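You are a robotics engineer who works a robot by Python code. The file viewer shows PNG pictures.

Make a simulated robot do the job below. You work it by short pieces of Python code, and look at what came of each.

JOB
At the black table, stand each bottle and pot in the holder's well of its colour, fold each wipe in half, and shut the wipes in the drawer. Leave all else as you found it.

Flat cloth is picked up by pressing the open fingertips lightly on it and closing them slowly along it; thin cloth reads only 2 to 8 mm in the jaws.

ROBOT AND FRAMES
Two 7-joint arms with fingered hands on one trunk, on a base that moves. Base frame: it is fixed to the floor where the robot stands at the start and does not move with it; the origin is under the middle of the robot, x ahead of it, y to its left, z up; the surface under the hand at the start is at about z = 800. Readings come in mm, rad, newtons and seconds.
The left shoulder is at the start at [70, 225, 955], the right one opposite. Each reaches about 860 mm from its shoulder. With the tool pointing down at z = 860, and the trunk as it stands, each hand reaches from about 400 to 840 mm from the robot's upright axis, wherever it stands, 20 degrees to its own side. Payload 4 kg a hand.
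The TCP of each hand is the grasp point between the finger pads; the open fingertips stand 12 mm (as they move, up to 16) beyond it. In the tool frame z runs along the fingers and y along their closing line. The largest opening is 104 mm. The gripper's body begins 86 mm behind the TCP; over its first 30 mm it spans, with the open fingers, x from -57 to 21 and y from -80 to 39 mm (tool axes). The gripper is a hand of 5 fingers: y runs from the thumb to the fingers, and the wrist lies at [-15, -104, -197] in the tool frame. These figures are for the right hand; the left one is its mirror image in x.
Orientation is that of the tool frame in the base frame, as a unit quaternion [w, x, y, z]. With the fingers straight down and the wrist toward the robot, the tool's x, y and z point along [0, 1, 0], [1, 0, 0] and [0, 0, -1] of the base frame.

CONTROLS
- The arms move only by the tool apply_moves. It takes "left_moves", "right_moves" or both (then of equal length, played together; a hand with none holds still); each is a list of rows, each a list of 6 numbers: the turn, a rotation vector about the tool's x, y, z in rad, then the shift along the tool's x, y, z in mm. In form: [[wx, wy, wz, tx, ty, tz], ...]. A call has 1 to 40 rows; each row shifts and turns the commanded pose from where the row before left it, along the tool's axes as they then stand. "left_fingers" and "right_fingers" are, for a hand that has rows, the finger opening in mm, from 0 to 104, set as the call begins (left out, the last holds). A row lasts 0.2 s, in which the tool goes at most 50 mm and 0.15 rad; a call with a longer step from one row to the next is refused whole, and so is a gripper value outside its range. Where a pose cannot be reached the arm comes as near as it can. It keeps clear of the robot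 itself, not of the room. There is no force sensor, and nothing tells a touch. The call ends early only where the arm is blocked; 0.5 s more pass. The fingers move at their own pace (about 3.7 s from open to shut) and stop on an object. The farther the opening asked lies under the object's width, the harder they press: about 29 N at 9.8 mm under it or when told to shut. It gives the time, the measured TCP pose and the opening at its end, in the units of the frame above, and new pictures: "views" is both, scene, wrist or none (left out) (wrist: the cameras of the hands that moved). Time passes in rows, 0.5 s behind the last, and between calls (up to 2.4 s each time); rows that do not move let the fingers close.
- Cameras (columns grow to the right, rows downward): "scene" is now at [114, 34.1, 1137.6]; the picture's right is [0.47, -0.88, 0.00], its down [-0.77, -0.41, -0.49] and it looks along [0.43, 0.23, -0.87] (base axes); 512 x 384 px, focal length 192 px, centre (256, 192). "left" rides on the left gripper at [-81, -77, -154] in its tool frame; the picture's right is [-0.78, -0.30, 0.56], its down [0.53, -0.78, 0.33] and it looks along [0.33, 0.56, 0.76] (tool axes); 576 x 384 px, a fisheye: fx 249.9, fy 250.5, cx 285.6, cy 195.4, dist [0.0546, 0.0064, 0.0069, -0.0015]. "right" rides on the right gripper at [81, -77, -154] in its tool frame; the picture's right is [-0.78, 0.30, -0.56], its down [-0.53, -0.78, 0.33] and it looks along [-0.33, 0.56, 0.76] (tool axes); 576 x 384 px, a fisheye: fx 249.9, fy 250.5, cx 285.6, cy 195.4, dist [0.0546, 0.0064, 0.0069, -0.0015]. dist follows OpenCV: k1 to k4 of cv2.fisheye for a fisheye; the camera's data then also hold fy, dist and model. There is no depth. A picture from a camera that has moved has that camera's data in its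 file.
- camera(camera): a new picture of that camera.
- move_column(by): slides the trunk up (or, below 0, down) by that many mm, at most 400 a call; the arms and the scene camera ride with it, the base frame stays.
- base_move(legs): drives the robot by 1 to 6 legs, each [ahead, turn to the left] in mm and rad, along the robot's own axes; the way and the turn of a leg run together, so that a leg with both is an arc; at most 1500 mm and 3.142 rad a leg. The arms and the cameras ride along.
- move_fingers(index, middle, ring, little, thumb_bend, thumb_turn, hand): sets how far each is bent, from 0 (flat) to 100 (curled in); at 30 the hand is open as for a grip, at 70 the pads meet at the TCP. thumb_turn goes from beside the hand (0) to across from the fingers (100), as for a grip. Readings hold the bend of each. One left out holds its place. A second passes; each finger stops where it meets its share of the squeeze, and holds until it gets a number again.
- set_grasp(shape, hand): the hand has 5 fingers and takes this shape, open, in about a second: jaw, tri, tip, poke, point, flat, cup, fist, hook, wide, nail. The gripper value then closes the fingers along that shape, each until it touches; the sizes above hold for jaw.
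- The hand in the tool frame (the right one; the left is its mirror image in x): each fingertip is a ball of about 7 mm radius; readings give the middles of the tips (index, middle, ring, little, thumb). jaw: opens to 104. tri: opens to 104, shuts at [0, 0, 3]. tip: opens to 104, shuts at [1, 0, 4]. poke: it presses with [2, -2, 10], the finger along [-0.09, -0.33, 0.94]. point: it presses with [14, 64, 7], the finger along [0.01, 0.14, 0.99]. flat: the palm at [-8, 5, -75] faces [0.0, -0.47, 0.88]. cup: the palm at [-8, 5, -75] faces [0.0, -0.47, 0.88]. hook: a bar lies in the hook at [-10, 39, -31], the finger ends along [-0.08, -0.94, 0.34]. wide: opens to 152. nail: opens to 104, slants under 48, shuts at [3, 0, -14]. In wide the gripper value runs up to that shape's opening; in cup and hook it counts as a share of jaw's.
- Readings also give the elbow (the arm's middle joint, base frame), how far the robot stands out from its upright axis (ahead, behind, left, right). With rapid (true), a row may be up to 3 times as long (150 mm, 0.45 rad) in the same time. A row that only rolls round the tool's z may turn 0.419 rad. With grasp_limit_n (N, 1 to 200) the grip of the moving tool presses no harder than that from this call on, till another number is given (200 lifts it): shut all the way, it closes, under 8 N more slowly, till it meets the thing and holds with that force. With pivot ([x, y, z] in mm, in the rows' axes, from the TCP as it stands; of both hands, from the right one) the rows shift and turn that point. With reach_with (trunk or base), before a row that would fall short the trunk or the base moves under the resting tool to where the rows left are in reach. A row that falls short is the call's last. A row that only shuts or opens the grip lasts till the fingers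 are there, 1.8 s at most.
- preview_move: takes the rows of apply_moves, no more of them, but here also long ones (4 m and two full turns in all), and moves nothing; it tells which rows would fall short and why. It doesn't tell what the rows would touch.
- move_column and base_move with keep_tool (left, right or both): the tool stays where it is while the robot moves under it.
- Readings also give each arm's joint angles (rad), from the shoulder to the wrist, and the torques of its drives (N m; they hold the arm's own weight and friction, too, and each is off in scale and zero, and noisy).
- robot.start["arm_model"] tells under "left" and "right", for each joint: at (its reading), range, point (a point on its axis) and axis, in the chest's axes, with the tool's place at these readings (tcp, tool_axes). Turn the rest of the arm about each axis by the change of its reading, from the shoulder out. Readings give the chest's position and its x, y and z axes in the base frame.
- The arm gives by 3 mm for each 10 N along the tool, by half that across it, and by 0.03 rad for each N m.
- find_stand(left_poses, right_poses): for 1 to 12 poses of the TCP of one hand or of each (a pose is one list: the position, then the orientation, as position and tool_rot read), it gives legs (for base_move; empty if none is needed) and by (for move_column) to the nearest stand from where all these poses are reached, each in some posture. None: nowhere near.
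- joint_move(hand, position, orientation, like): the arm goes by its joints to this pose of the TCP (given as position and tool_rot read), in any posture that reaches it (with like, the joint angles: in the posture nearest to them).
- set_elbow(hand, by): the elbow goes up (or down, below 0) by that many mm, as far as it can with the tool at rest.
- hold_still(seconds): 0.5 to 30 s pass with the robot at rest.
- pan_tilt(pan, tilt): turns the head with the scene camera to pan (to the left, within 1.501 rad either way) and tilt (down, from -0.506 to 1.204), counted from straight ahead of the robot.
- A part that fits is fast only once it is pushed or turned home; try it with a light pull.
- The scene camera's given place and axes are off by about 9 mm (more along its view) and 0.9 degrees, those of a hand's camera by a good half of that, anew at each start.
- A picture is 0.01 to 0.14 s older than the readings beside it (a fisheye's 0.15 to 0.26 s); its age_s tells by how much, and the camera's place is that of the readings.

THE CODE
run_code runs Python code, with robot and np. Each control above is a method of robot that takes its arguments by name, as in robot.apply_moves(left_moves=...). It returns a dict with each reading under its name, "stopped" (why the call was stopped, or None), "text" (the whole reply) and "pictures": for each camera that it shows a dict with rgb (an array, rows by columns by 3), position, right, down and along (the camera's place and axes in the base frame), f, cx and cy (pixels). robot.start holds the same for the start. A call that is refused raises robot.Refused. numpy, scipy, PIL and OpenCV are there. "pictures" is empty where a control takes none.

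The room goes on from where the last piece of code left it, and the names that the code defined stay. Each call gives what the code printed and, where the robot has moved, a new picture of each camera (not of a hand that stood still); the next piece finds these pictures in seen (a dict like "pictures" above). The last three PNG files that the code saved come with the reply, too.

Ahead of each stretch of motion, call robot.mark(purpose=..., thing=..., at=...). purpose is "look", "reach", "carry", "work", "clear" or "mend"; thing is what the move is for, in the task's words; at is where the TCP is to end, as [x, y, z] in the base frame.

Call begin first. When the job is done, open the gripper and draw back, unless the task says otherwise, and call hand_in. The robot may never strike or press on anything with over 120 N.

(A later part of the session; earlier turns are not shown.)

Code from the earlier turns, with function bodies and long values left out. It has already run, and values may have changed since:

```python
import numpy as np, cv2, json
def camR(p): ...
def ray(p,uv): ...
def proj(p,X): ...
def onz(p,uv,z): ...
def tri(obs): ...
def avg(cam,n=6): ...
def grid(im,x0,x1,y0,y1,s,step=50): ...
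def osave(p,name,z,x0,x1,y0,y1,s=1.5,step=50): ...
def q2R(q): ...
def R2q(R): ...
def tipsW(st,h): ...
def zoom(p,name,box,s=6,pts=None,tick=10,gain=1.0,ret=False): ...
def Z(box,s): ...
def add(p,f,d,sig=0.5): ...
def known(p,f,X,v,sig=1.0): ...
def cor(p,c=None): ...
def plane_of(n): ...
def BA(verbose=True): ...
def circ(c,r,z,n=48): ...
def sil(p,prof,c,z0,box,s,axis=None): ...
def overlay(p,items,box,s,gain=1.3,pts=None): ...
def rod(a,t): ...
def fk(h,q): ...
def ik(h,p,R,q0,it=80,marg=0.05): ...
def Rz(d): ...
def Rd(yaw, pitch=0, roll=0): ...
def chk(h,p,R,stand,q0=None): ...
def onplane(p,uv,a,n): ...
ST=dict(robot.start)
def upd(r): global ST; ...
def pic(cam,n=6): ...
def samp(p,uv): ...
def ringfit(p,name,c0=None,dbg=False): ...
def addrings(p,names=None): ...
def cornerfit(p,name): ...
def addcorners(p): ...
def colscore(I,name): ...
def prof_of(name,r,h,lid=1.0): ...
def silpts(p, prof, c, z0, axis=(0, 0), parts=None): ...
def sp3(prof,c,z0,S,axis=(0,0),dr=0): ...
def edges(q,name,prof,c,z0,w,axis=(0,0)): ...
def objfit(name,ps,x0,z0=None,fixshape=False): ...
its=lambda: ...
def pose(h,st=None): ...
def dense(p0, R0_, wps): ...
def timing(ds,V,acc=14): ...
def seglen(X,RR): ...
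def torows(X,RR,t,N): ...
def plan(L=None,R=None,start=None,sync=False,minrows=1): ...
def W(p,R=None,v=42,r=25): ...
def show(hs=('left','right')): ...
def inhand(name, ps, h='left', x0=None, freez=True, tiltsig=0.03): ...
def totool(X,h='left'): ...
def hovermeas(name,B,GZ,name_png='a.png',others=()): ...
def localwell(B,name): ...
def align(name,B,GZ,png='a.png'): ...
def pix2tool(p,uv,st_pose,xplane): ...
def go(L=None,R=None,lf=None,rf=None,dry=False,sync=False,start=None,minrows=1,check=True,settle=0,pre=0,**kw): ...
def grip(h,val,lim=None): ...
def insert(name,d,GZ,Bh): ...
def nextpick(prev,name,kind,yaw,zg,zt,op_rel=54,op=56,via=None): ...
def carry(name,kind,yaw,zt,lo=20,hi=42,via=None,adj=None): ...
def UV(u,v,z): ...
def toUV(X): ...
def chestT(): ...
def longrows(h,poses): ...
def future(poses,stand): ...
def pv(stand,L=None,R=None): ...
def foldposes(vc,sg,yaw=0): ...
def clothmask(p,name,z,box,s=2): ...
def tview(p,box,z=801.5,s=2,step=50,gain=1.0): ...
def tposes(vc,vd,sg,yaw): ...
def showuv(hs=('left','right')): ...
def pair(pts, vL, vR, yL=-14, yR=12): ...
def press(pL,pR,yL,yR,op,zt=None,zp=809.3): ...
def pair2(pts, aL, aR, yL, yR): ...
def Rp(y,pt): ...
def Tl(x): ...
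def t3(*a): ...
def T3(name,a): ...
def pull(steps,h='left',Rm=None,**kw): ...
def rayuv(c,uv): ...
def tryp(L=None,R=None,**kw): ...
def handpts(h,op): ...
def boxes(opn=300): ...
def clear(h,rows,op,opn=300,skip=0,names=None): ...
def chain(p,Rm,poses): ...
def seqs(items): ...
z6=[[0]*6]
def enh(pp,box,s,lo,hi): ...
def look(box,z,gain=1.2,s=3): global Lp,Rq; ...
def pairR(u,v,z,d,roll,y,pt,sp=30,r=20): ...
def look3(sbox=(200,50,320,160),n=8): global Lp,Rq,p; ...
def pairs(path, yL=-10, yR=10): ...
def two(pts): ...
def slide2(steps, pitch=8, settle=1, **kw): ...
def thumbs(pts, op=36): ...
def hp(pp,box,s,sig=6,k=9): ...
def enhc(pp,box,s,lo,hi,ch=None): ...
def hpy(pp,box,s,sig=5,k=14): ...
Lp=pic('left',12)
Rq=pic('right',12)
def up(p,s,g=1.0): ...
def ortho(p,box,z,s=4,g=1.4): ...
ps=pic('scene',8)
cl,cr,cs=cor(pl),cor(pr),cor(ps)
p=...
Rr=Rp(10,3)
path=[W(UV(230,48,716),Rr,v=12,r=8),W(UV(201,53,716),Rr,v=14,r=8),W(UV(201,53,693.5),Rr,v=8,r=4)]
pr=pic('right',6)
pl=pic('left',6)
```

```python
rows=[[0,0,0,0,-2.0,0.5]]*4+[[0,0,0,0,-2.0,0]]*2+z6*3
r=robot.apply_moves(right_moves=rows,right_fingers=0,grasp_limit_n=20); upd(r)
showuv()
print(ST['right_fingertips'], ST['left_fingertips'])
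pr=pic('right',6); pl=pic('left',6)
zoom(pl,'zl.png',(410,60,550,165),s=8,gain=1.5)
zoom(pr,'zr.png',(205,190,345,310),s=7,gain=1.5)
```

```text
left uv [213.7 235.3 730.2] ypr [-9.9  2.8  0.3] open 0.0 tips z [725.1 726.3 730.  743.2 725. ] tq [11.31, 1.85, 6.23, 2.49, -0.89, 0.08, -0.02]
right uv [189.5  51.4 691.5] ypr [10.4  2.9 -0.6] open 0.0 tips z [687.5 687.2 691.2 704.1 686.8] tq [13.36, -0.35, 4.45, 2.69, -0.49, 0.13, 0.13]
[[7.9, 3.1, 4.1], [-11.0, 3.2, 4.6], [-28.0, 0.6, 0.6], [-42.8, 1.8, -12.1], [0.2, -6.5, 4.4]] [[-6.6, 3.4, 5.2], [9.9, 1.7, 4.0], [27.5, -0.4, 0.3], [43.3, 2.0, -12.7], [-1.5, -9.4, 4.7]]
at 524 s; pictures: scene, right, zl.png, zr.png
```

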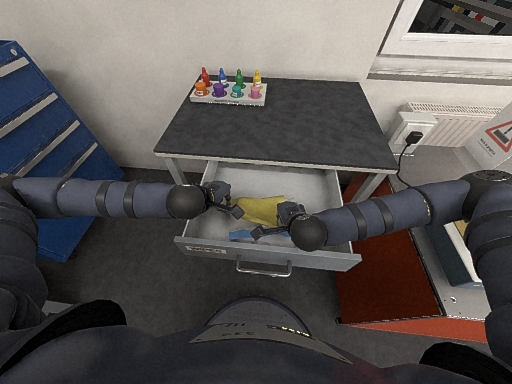

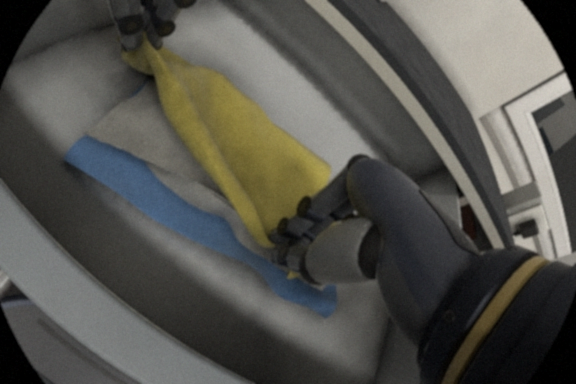

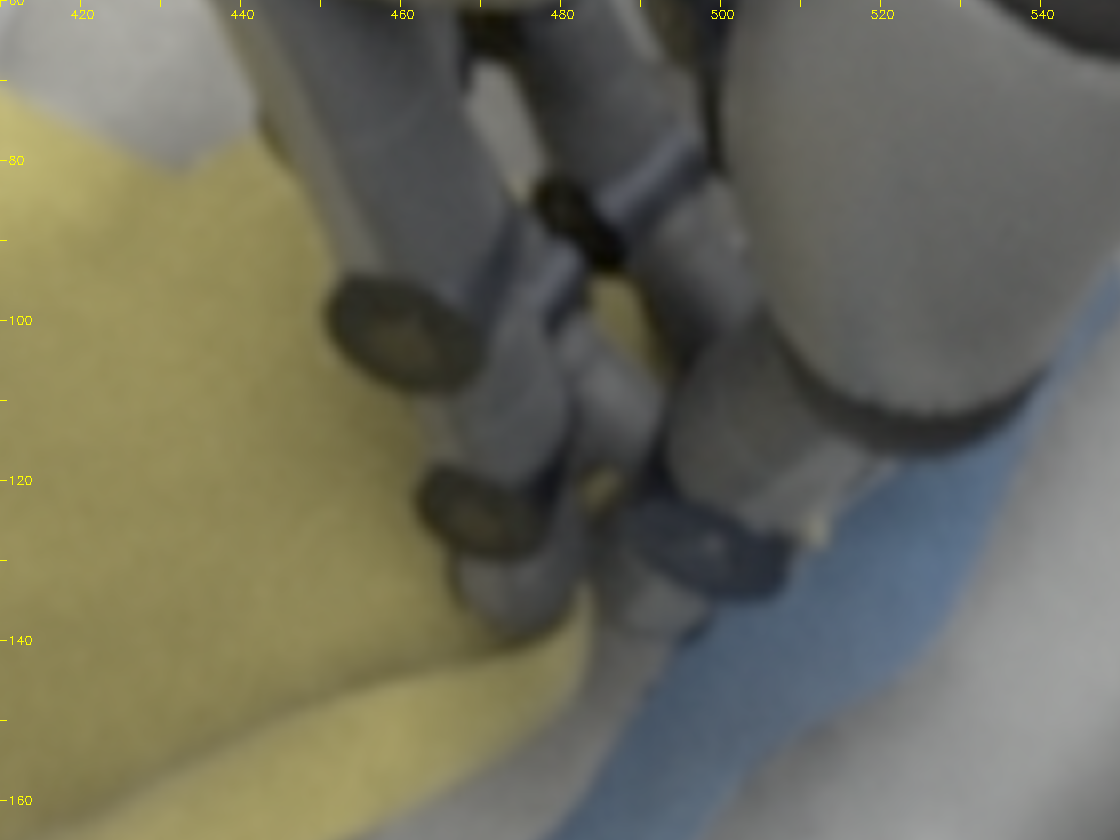

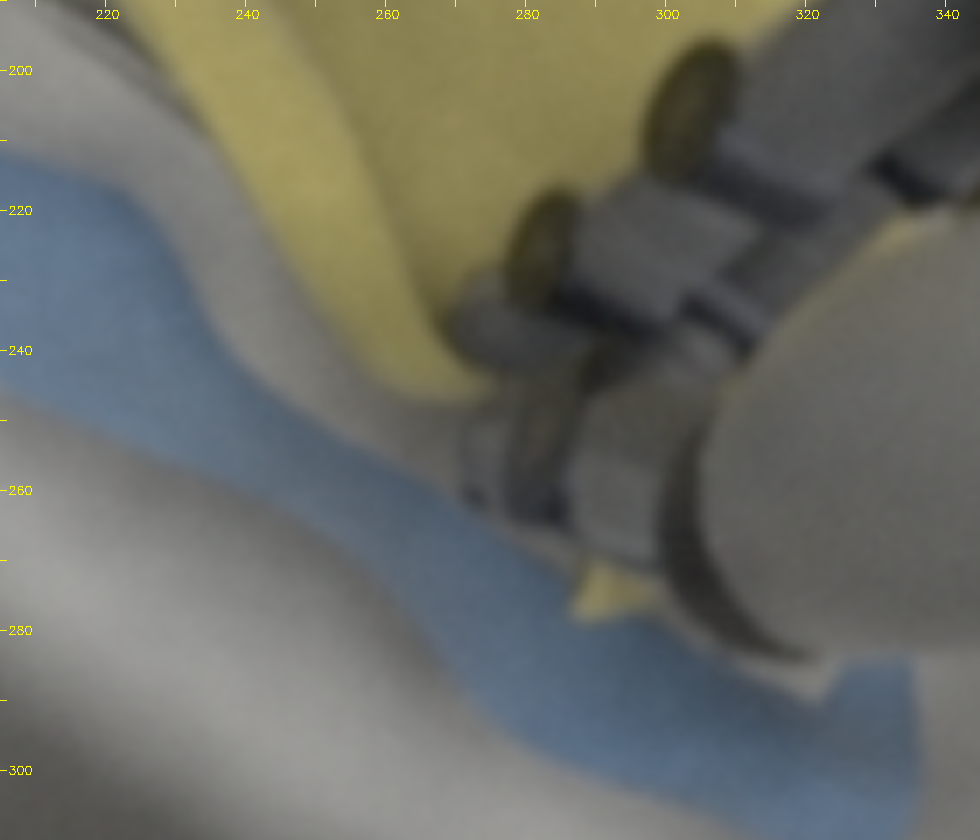

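```python
robot.mark(purpose="carry",thing="yellow wipe",at=list(map(float,UV(570,54,948))))
L=[W(UV(214,236,738),Rp(-10,3),v=12,r=10),W(UV(232,238,778),Rp(-10,4),v=16,r=10)]
R=[W(UV(205,50,728),Rp(10,3),v=12,r=10),W(UV(232,50,778),Rp(10,4),v=16,r=10)]
print(tryp(L,R,sync=True))
r=go(L,R,sync=True)
showuv()
print(ST['right_fingertips'], ST['left_fingertips'])
look((120,330,-40,290),680,gain=1.4)
```

```text
(8, 'every row is in reach')
left [199.2 266.2 778.5] yaw/pitch/roll [-2.5  4.3  0.7] open 0.0 elbow [-22.0, 576.0, 985.0] q [1.24, 0.93, -1.55, 2.35, 0.56, -1.34, 1.34]
right [223.6  78.9 777.9] yaw/pitch/roll [17.5  3.9 -0.7] open 0.0 elbow [176.0, -267.0, 1030.0] q [1.51, 0.56, -1.82, 2.24, -2.52, 1.41, -1.48]
t 525.9 base [-229.5, 71.3, 0.132] chest z 1053.9
left uv [232.2 237.9 778.5] ypr [-10.    4.3   0.7] open 0.0 tips z [773.5 774.8 778.5 791.8 773.1] tq [12.09, 1.65, 6.53, 1.74, -0.81, 0.18, 0.01]
right uv [232.   49.  777.9] ypr [10.   3.9 -0.7] open 0.0 tips z [774.6 774.  777.7 790.6 773.3] tq [14.4, -0.07, 5.68, 1.29, -0.82, -0.01, 0.13]
[[8.8, 2.9, 3.4], [-12.6, 0.7, 4.1], [-28.0, 0.6, 0.6], [-42.8, 1.8, -12.1], [0.7, -6.1, 4.2]] [[-6.6, 3.4, 5.2], [9.9, 1.7, 4.0], [27.5, -0.4, 0.3], [43.3, 2.0, -12.7], [-1.5, -9.4, 4.7]]
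at 526 s; pictures: scene, right, left, t.png, lr.png
```

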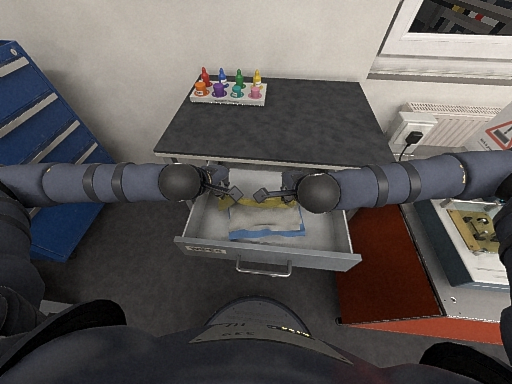

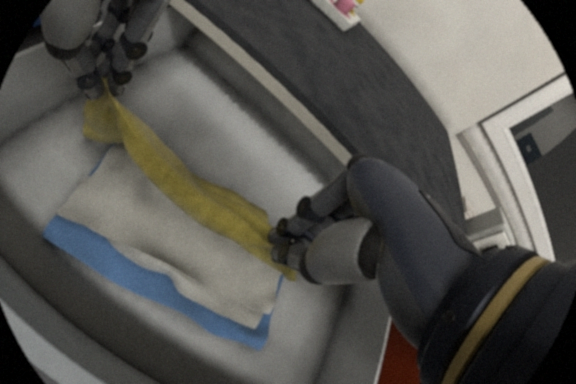

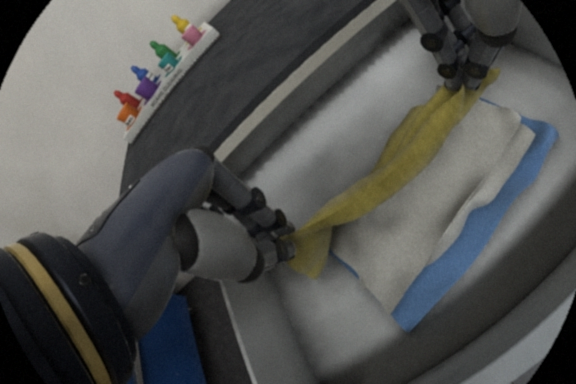

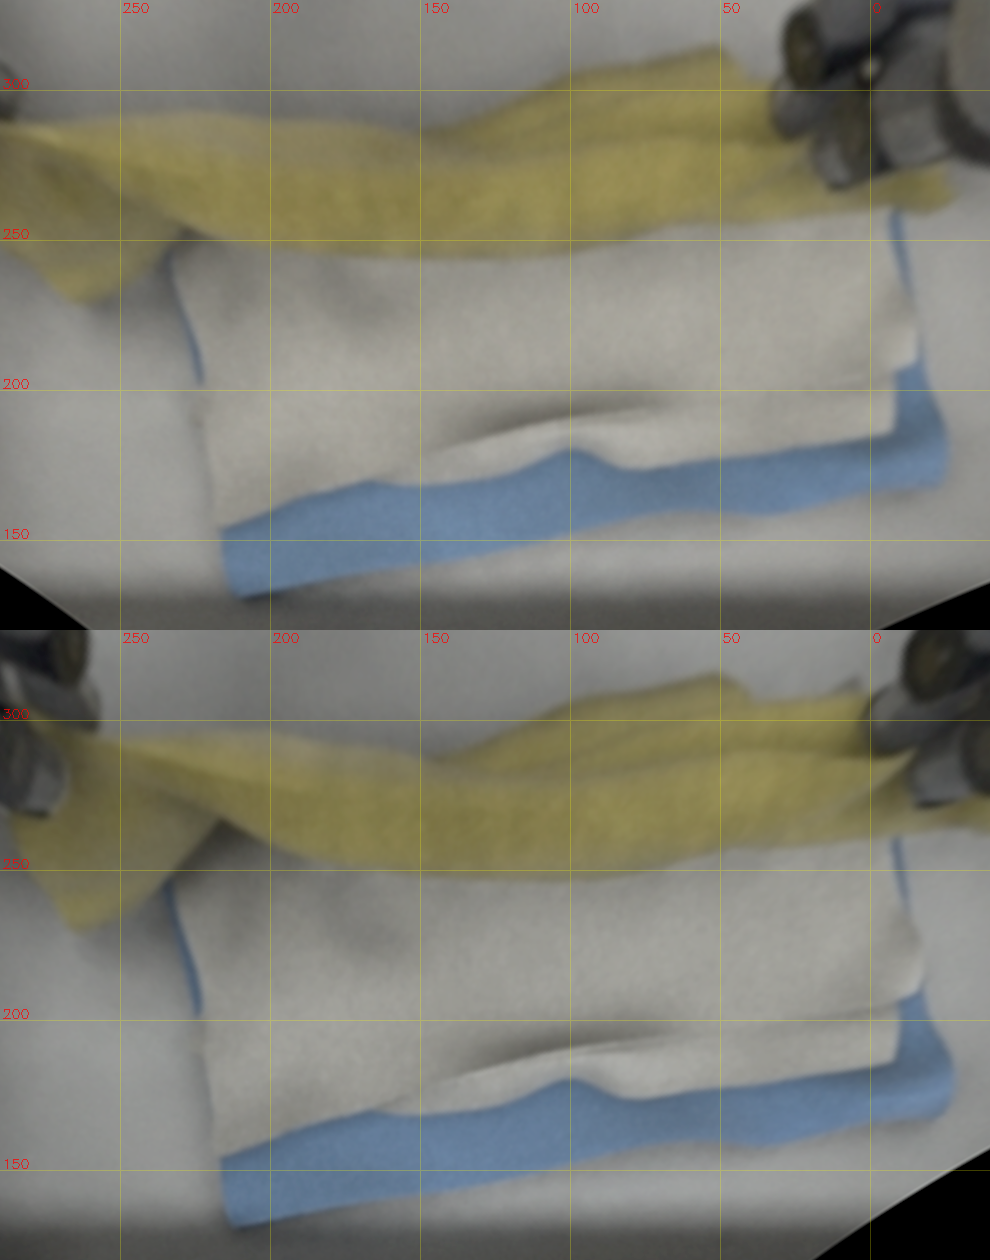

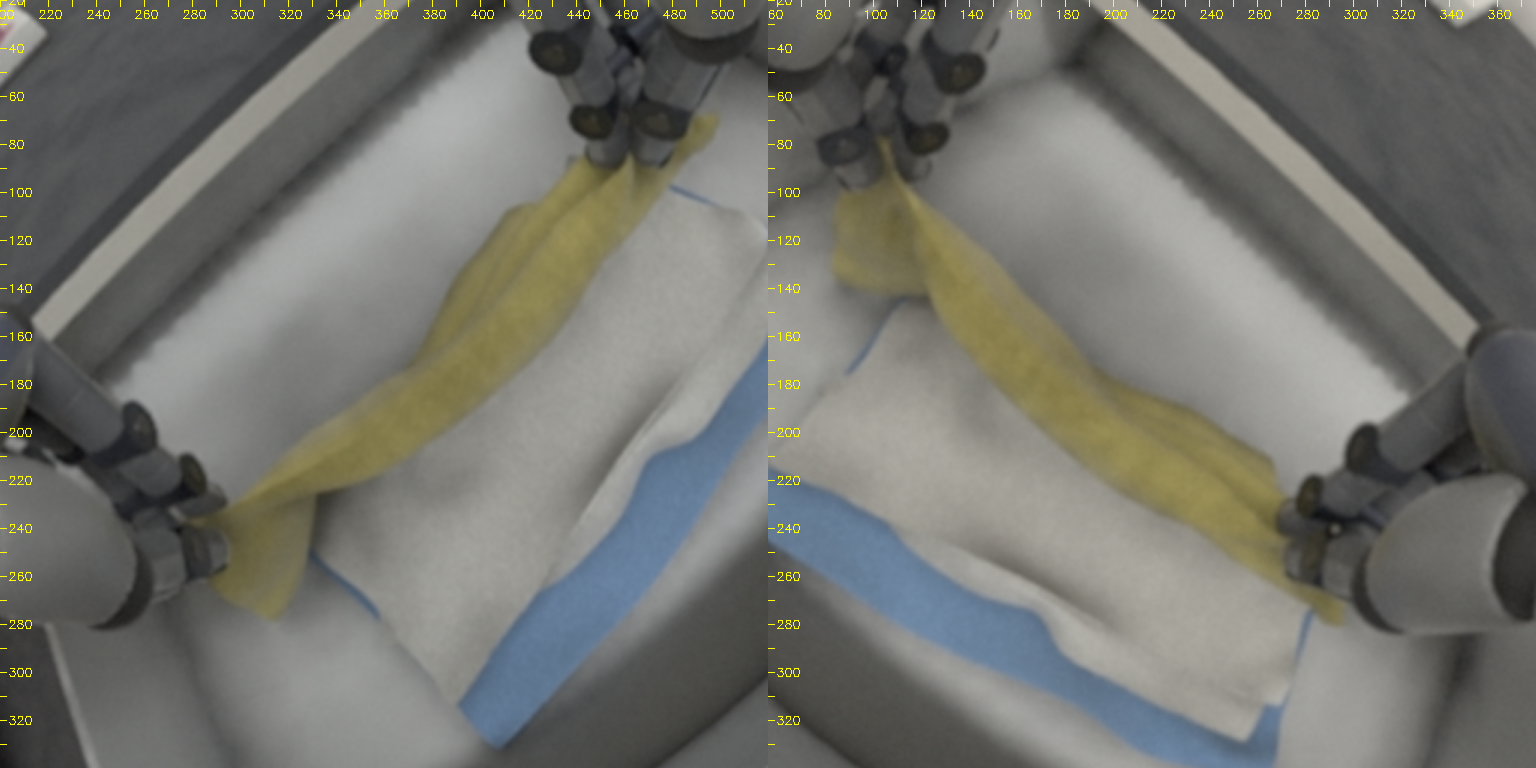

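```python
L,R=two([(262,240,860,262,51,860,8,28,25),(325,241,955,325,51,955,12,30,25),(400,241,965,400,51,965,12,30,10)])
print(tryp(L,R,sync=True))
r=go(L,R,sync=True,settle=1)
showuv()
print(ST['right_fingertips'], ST['left_fingertips'])
look3((200,70,330,260),6)
```

```text
Traceback (most recent call last):
  File "code238", line 3, in <module>
    print(tryp(L,R,sync=True))
          ~~~~^^^^^^^^^^^^^^^
  File "code113", line 2, in tryp
    pl=plan(L,R,None,kw.get('sync',False),1); args={h+'_moves':pl[h][0] for h in pl}
  File "code14", line 42, in plan
    X,RR,V=dense(p,Rm,w); D[h]=[X,RR,V,seglen(X,RR)]
           ~~~~~^^^^^^^^
  File "code14", line 7, in dense
    P=[np.array(p0,float)]+[np.array(w['p'],float) for w in wps]
                                     ~^^^^^
TypeError: string indices must be integers, not 'str'
at 526 s; pictures: none, as the robot has not moved
```

```python
showuv()
```

```text
left uv [232.2 237.9 778.5] ypr [-10.    4.3   0.7] open 0.0 tips z [773.5 774.8 778.5 791.8 773.1] tq [12.09, 1.65, 6.53, 1.74, -0.81, 0.18, 0.01]
right uv [232.   49.  777.9] ypr [10.   3.9 -0.7] open 0.0 tips z [774.6 774.  777.7 790.6 773.3] tq [14.4, -0.07, 5.68, 1.29, -0.82, -0.01, 0.13]
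at 526 s; pictures: none, as the robot has not moved
```

```python
P=two([(262,240,860,262,50,860,8,28,25),(325,241,955,325,50,955,12,30,25),(400,241,965,400,50,965,12,30,10)])
print(tryp(**P,sync=True))
r=go(**P,sync=True,settle=1)
showuv()
print(ST['right_fingertips'], ST['left_fingertips'])
look3((200,70,330,260),6)
```

```text
(12, 'every row is in reach')
left [365.3 290.9 964.8] yaw/pitch/roll [-2.8 11.7  2.3] open 0.0 elbow [36.0, 542.0, 1066.0] q [1.6, 0.75, -1.35, 1.84, 0.96, -1.3, 0.93]
right [388.8 101.6 965. ] yaw/pitch/roll [17.7 11.6 -2.3] open 0.0 elbow [176.0, -249.0, 1120.0] q [1.79, 0.5, -1.6, 1.74, -2.15, 1.26, -1.97]
t 529.4 base [-229.5, 71.3, 0.132] chest z 1054.4
left uv [400.1 240.7 964.8] ypr [-10.3  11.7   2.3] open 0.0 tips z [960.1 961.6 965.5 979.4 958.2] tq [16.05, 0.23, 7.73, -0.22, -0.93, 0.71, 0.08]
right uv [398.7  50.  965. ] ypr [10.2 11.6 -2.3] open 0.0 tips z [961.9 961.6 965.6 978.9 959.6] tq [17.06, 0.14, 6.51, -0.57, -0.9, -0.25, 0.24]
[[8.8, 2.9, 3.4], [-12.6, 0.7, 4.1], [-28.0, 0.6, 0.6], [-42.8, 1.8, -12.1], [0.7, -6.1, 4.2]] [[-6.6, 3.4, 5.2], [9.9, 1.7, 4.0], [27.5, -0.4, 0.3], [43.3, 2.0, -12.7], [-1.5, -9.4, 4.7]]
at 530 s; pictures: scene, right, left, lr.png, s.png
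```

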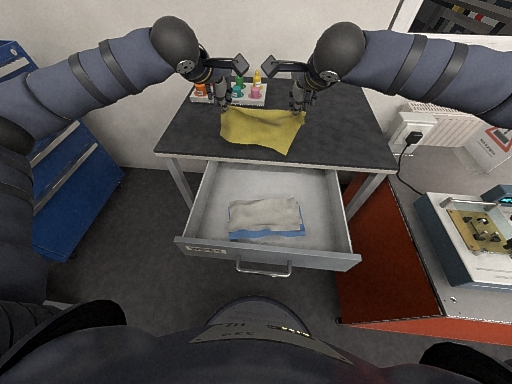

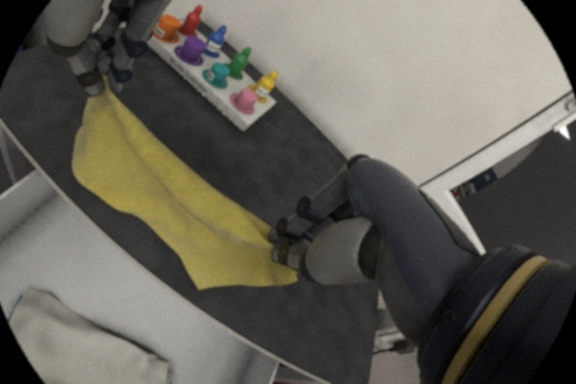

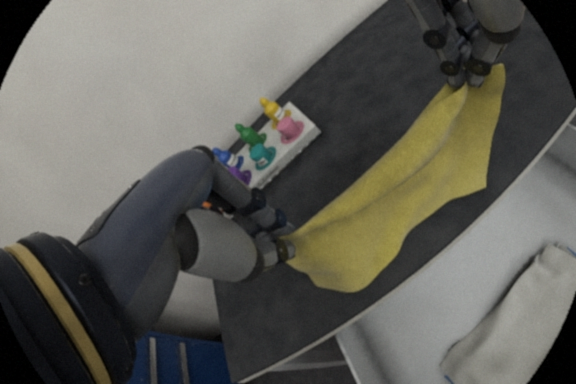

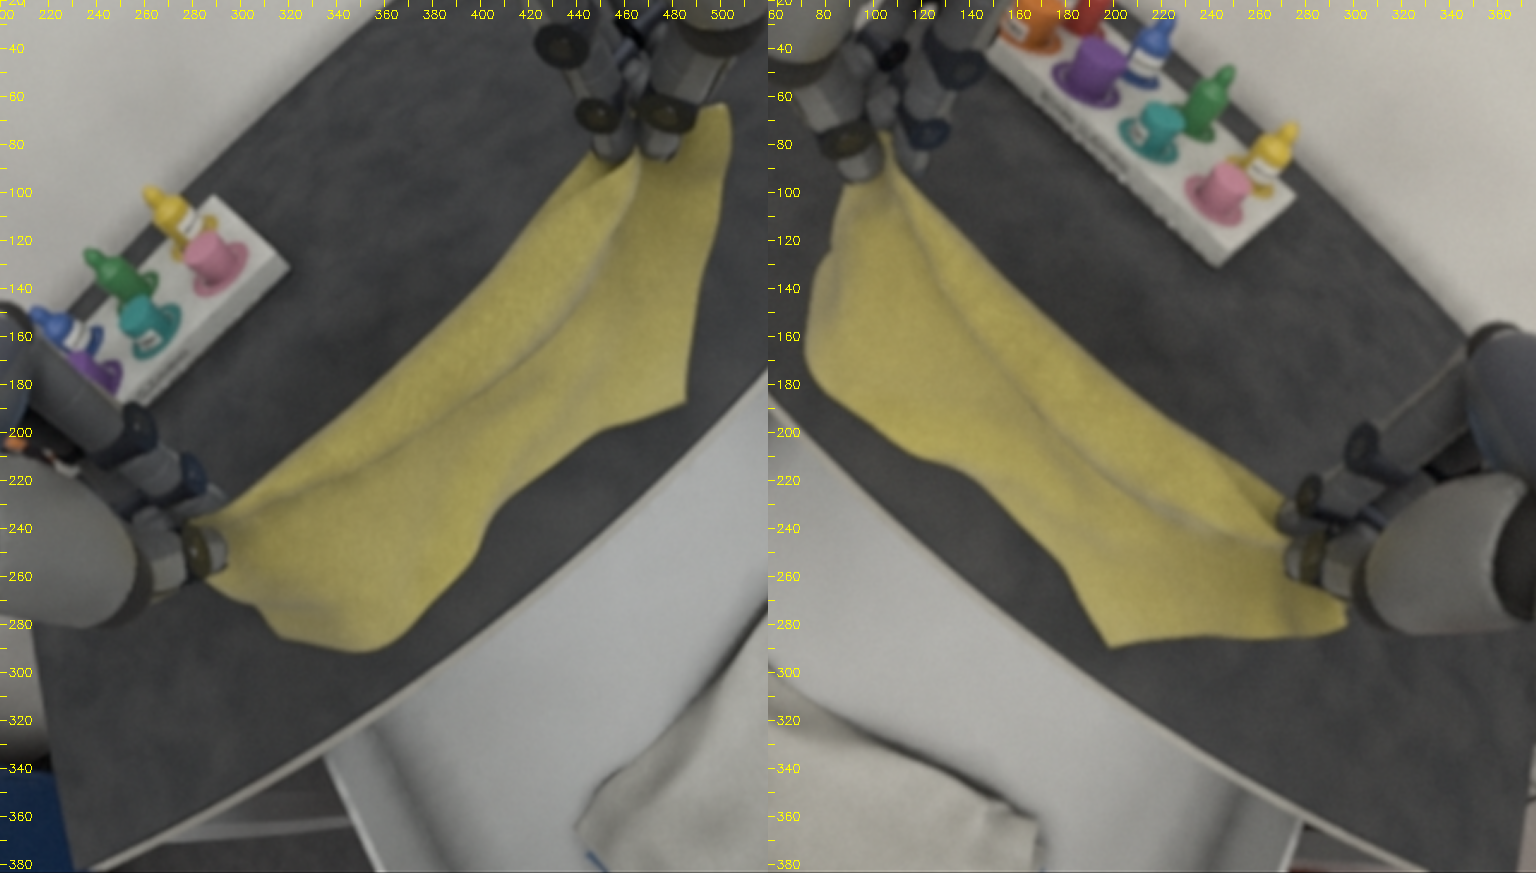

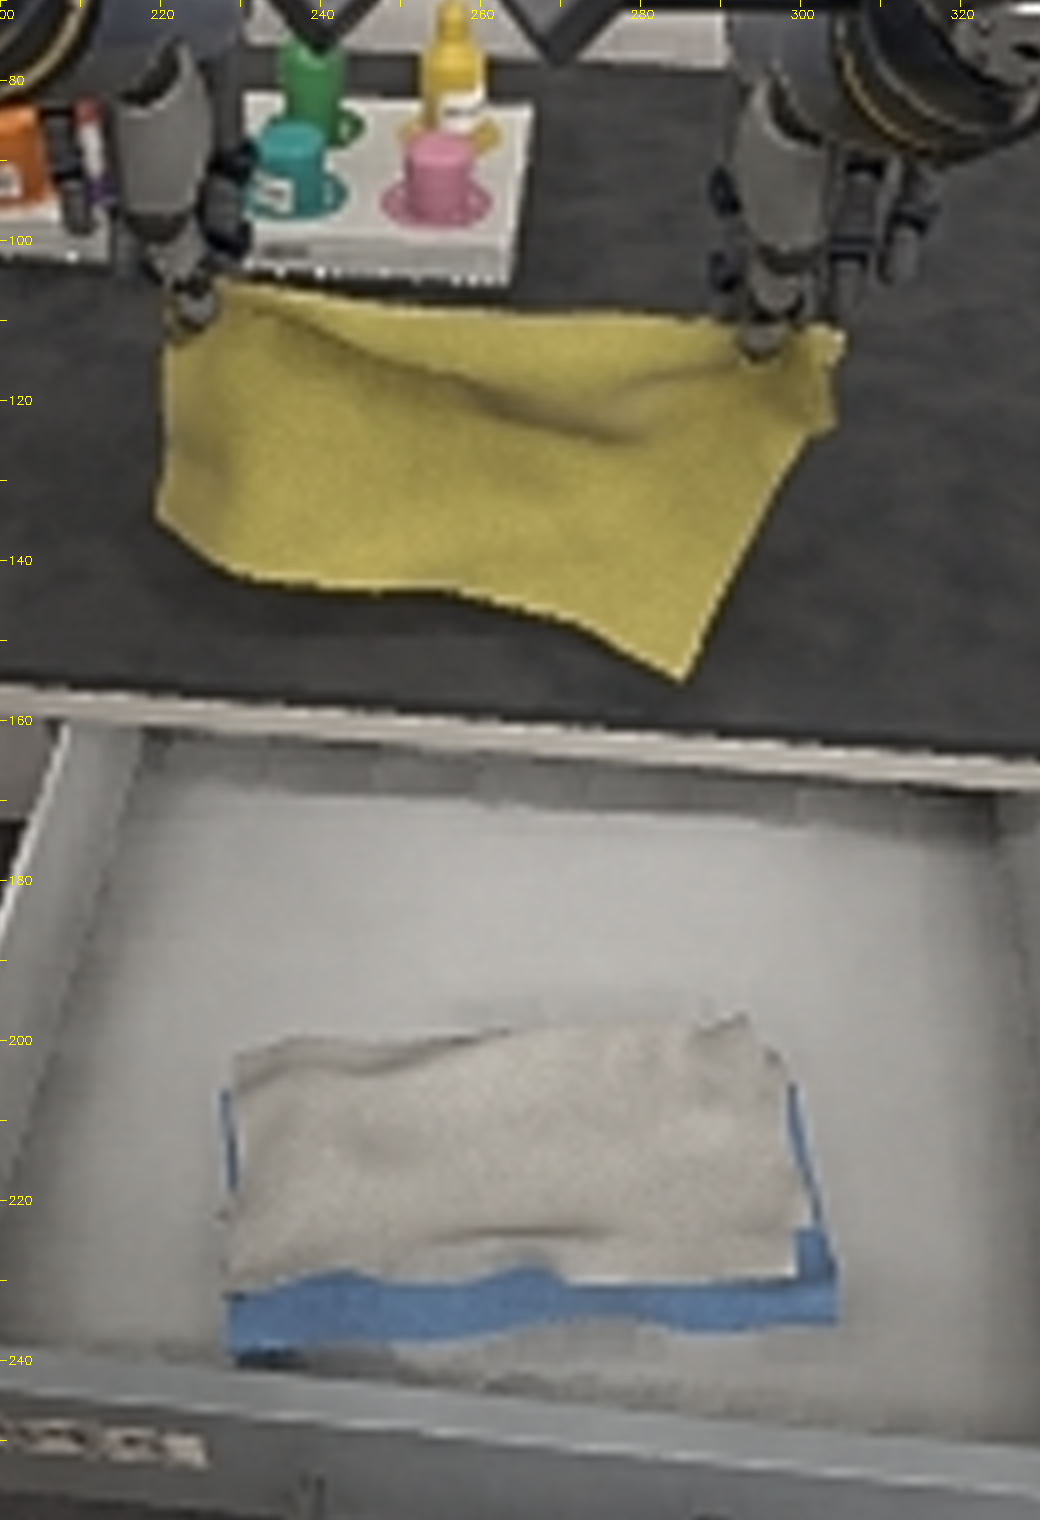

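```python
zoom(Lp,'zl.png',(270,215,420,305),s=7,gain=1.3)
zoom(Rq,'zr.png',(55,70,175,230),s=6,gain=1.3)
cl,cr,cs=cor(Lp),cor(Rq),cor(p)
T3('nearR',[(cl,(485.5,187)),(cr,(198.5,289.5)),(cs,(285.5,155))])
T3('nearL?',[(cl,(317,285.5)),(cr,(82,125)),(cs,(219.5,134.5))])
T3('bend',[(cl,(355,291)),(cr,(75,178)),(cs,(229,141.5))])
```

```text
nearR [388.5  55.  807.3] [[-0.1, -0.0], [0.2, 0.2], [-0.1, 0.0]]
nearL? [413.7 277.  855.7] [[-3.7, -2.7], [-2.5, 7.0], [-0.5, -0.9]]
bend [374.2 236.1 857.9] [[2.2, -0.5], [-0.7, -3.1], [0.1, 0.3]]
at 530 s; pictures: zl.png, zr.png
```

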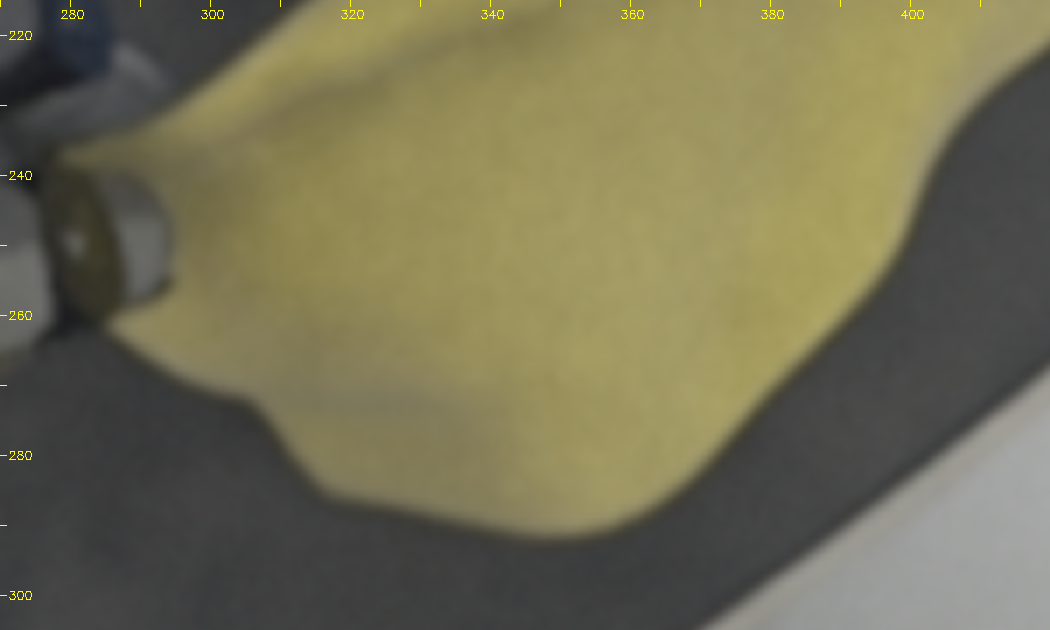

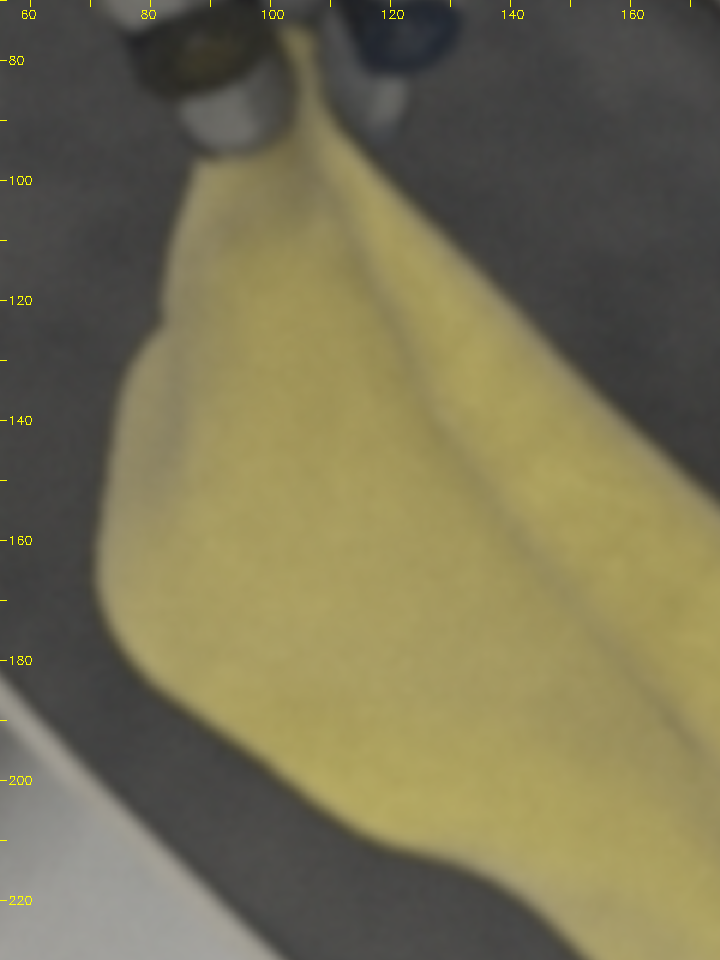

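```python
P=two([(520,241,958,520,51,966,13,36,30),(590,241,932,590,51,962,16,26,14),(570,241,904,570,51,932,15,14,15),(500,241,860,500,51,870,12,16,20),(455,241,831,455,51,833,11,13,12),(424,241,820,424,51,820,10,10,0)])
print(tryp(**P,sync=True))
```

```text
(24, 'every row is in reach')
at 530 s; pictures: scene
```

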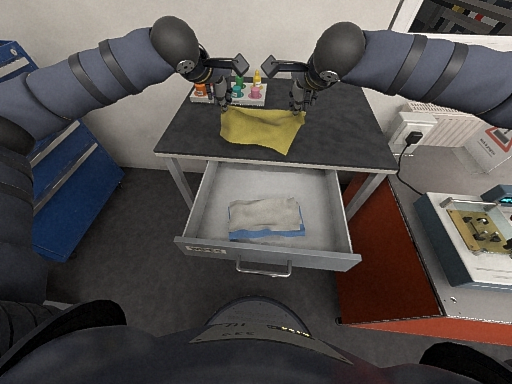

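```python
robot.mark(purpose="carry",thing="yellow wipe",at=list(map(float,UV(424,51,820))))
r=go(**P,sync=True,settle=1)
showuv()
print(ST['right_fingertips'], ST['left_fingertips'])
look((390,620,-20,310),803,gain=1.2)
```

```text
left [389.3 293.9 819.9] yaw/pitch/roll [-2.6  9.8  1.8] open 0.0 elbow [38.0, 533.0, 1000.0] q [1.35, 0.72, -1.45, 1.73, 0.73, -1.08, 1.0]
right [415. 106. 820.] yaw/pitch/roll [17.6 10.1 -1.8] open 0.0 elbow [187.0, -235.0, 1043.0] q [1.54, 0.46, -1.71, 1.63, -2.4, 1.08, -1.88]
t 535.4 base [-229.5, 71.3, 0.132] chest z 1054.0
left uv [424.3 240.6 819.9] ypr [-10.1   9.8   1.8] open 0.0 tips z [816.  816.5 820.4 834.1 813.6] tq [16.41, 1.26, 7.96, 1.31, -0.78, 0.4, 0.08]
right uv [425.3  50.9 820. ] ypr [10.1 10.1 -1.8] open 0.0 tips z [816.9 816.5 820.4 833.6 814.8] tq [18.36, -0.57, 6.76, 0.05, -0.61, -0.32, 0.08]
[[8.8, 2.9, 3.4], [-12.6, 0.7, 4.1], [-28.0, 0.6, 0.6], [-42.8, 1.8, -12.1], [0.7, -6.1, 4.2]] [[-7.2, 5.2, 4.6], [9.9, 1.7, 4.0], [27.5, -0.4, 0.3], [43.3, 2.0, -12.7], [-1.5, -9.4, 4.7]]
at 535 s; pictures: scene, right, left, t.png, lr.png
```

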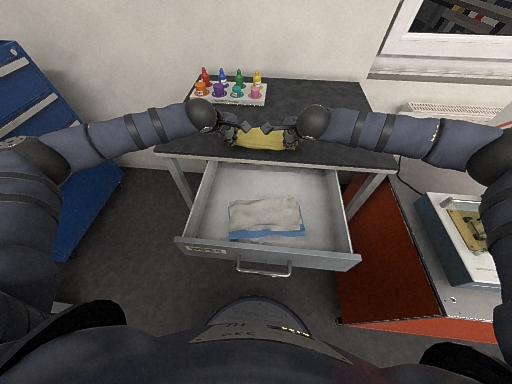

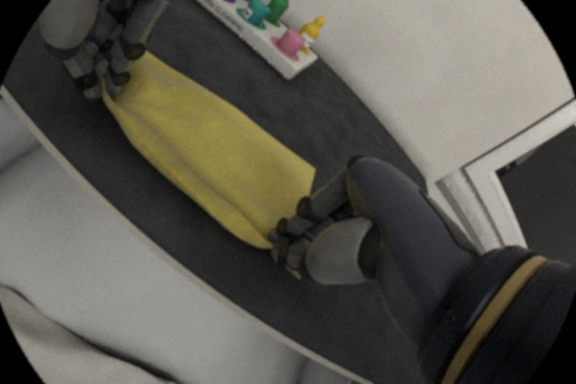

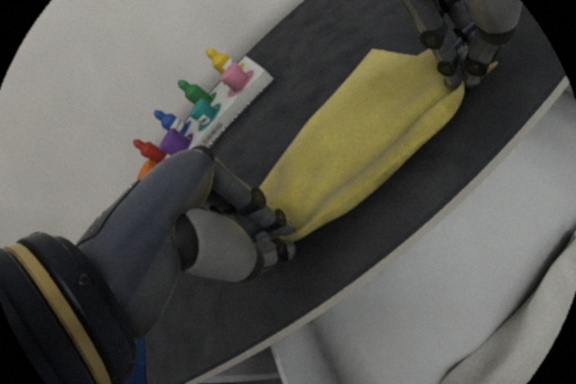

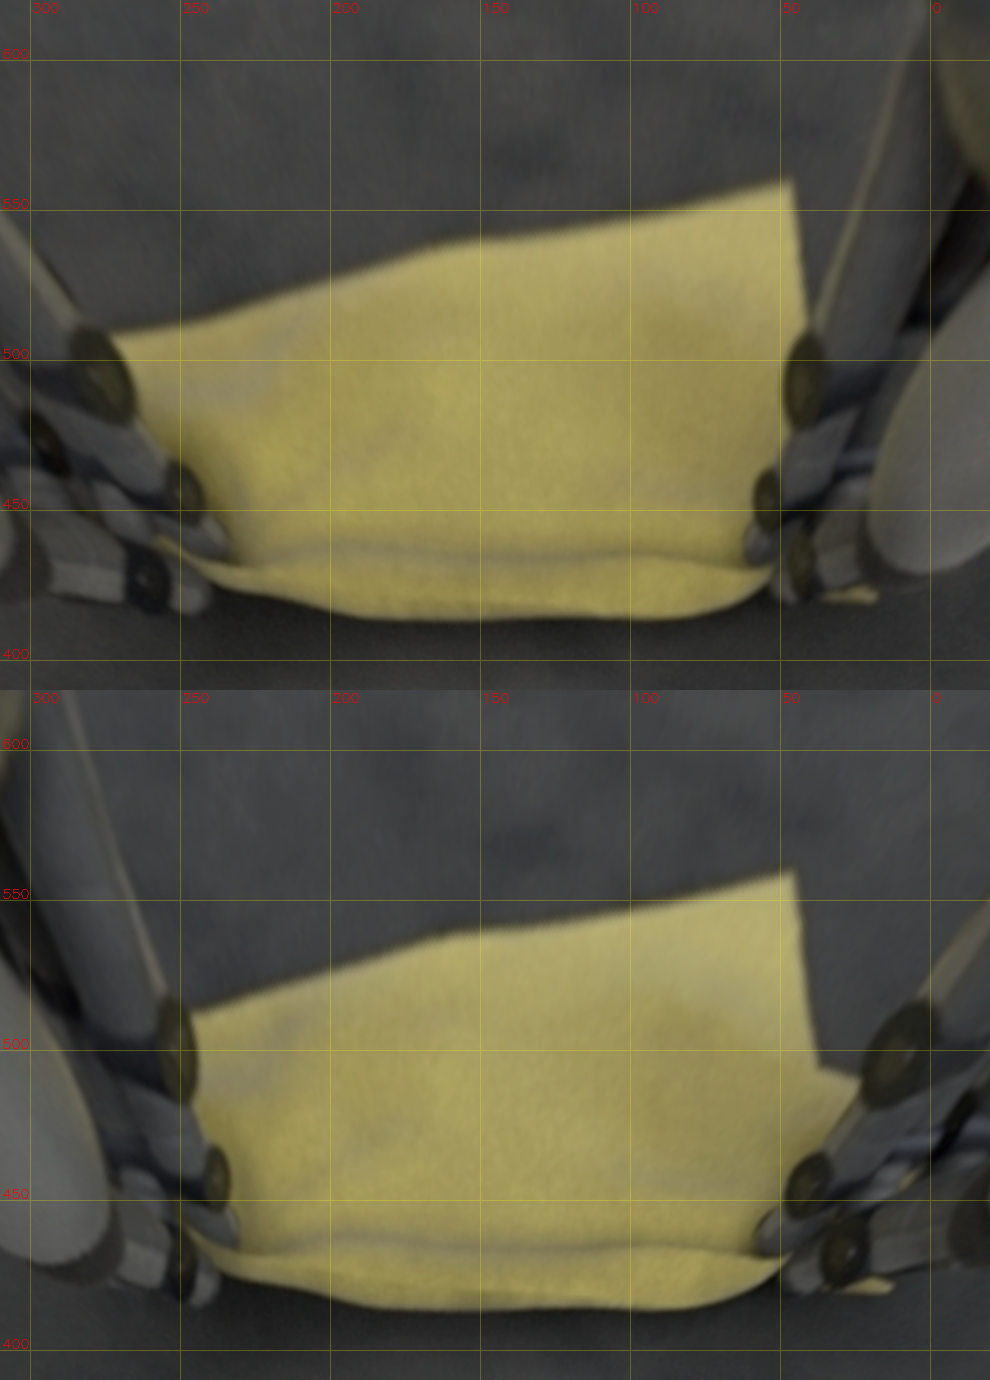

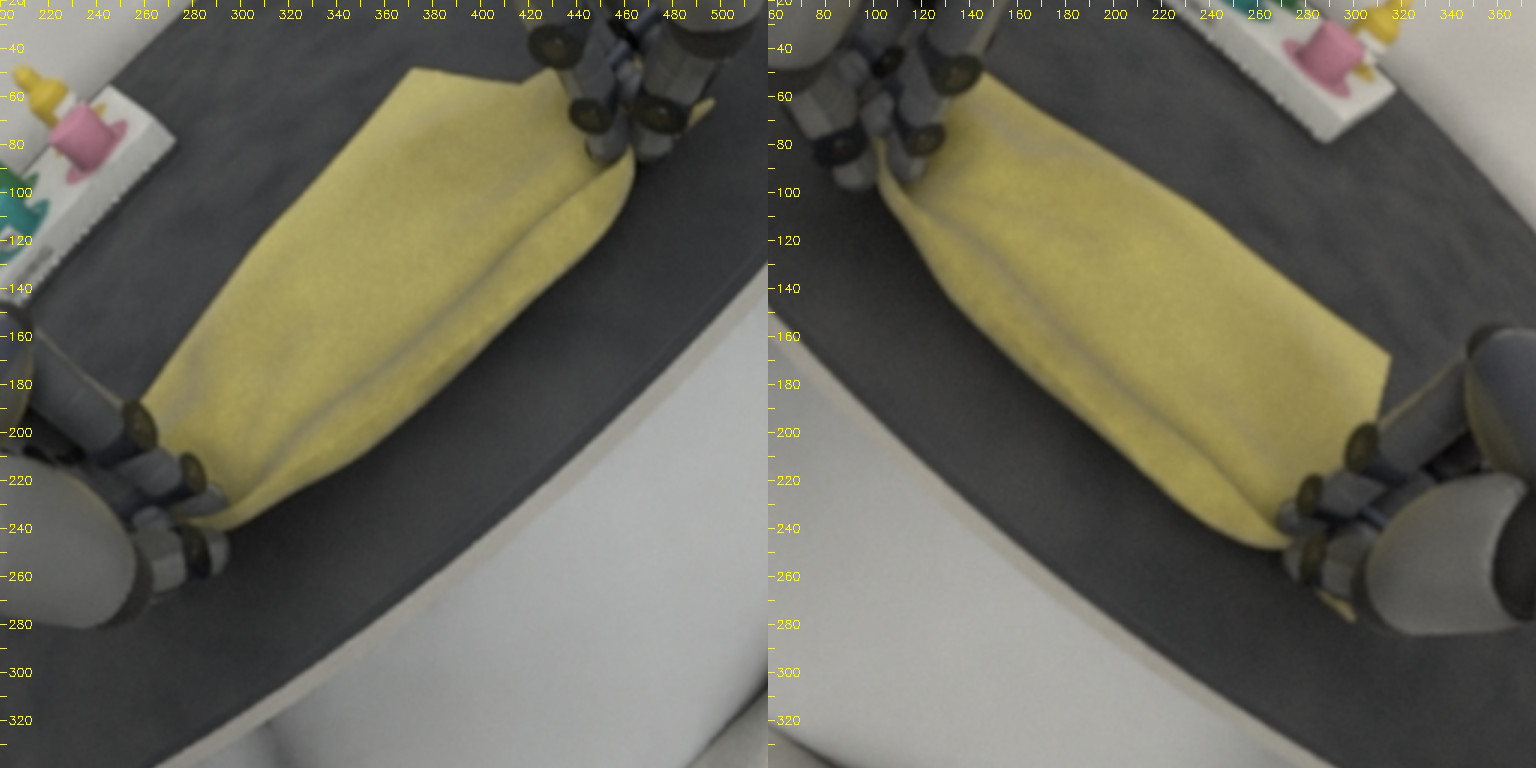

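```python
robot.mark(purpose="clear",thing="yellow wipe",at=list(map(float,UV(455,51,868))))
P=two([(411,241,817,411,51,817,7,4.5,5),(397,241,819,397,51,819,4,6,6),(398,241,845,398,51,845,5,16,12),(455,241,868,455,51,868,8,24,5)])
print(tryp(**P,sync=True))
r=go(**P,sync=True,settle=1,lf=32,rf=32)
showuv()
look((380,620,-20,310),803,gain=1.2)
p=pic('scene',8); zoom(p,'s.png',(205,95,320,165),s=10,gain=1.1)
```

```text
(13, 'every row is in reach')
left [419.4 298.9 867.8] yaw/pitch/roll [-2.6  7.8  1.3] open 34.0 elbow [57.0, 519.0, 1024.0] q [1.45, 0.66, -1.41, 1.58, 0.9, -1.11, 0.84]
right [444.5 110.2 868.8] yaw/pitch/roll [17.6  7.7 -1. ] open 33.8 elbow [191.0, -220.0, 1068.0] q [1.62, 0.41, -1.66, 1.48, -2.2, 1.08, -2.06]
t 538.5 base [-229.5, 71.3, 0.132] chest z 1053.2
left uv [454.8 241.6 867.8] ypr [-10.1   7.8   1.3] open 34.0 tips z [867.8 867.8 870.1 885.1 861.5] tq [18.36, 1.19, 8.01, 0.88, -0.8, 0.75, 0.05]
right uv [455.1  51.2 868.8] ypr [10.1  7.7 -1. ] open 33.8 tips z [868.2 869.  872.9 884.7 862.8] tq [19.38, 0.06, 6.28, 0.41, -0.76, -0.46, 0.16]
at 539 s; pictures: scene, right, left, t.png, lr.png, s.png
```

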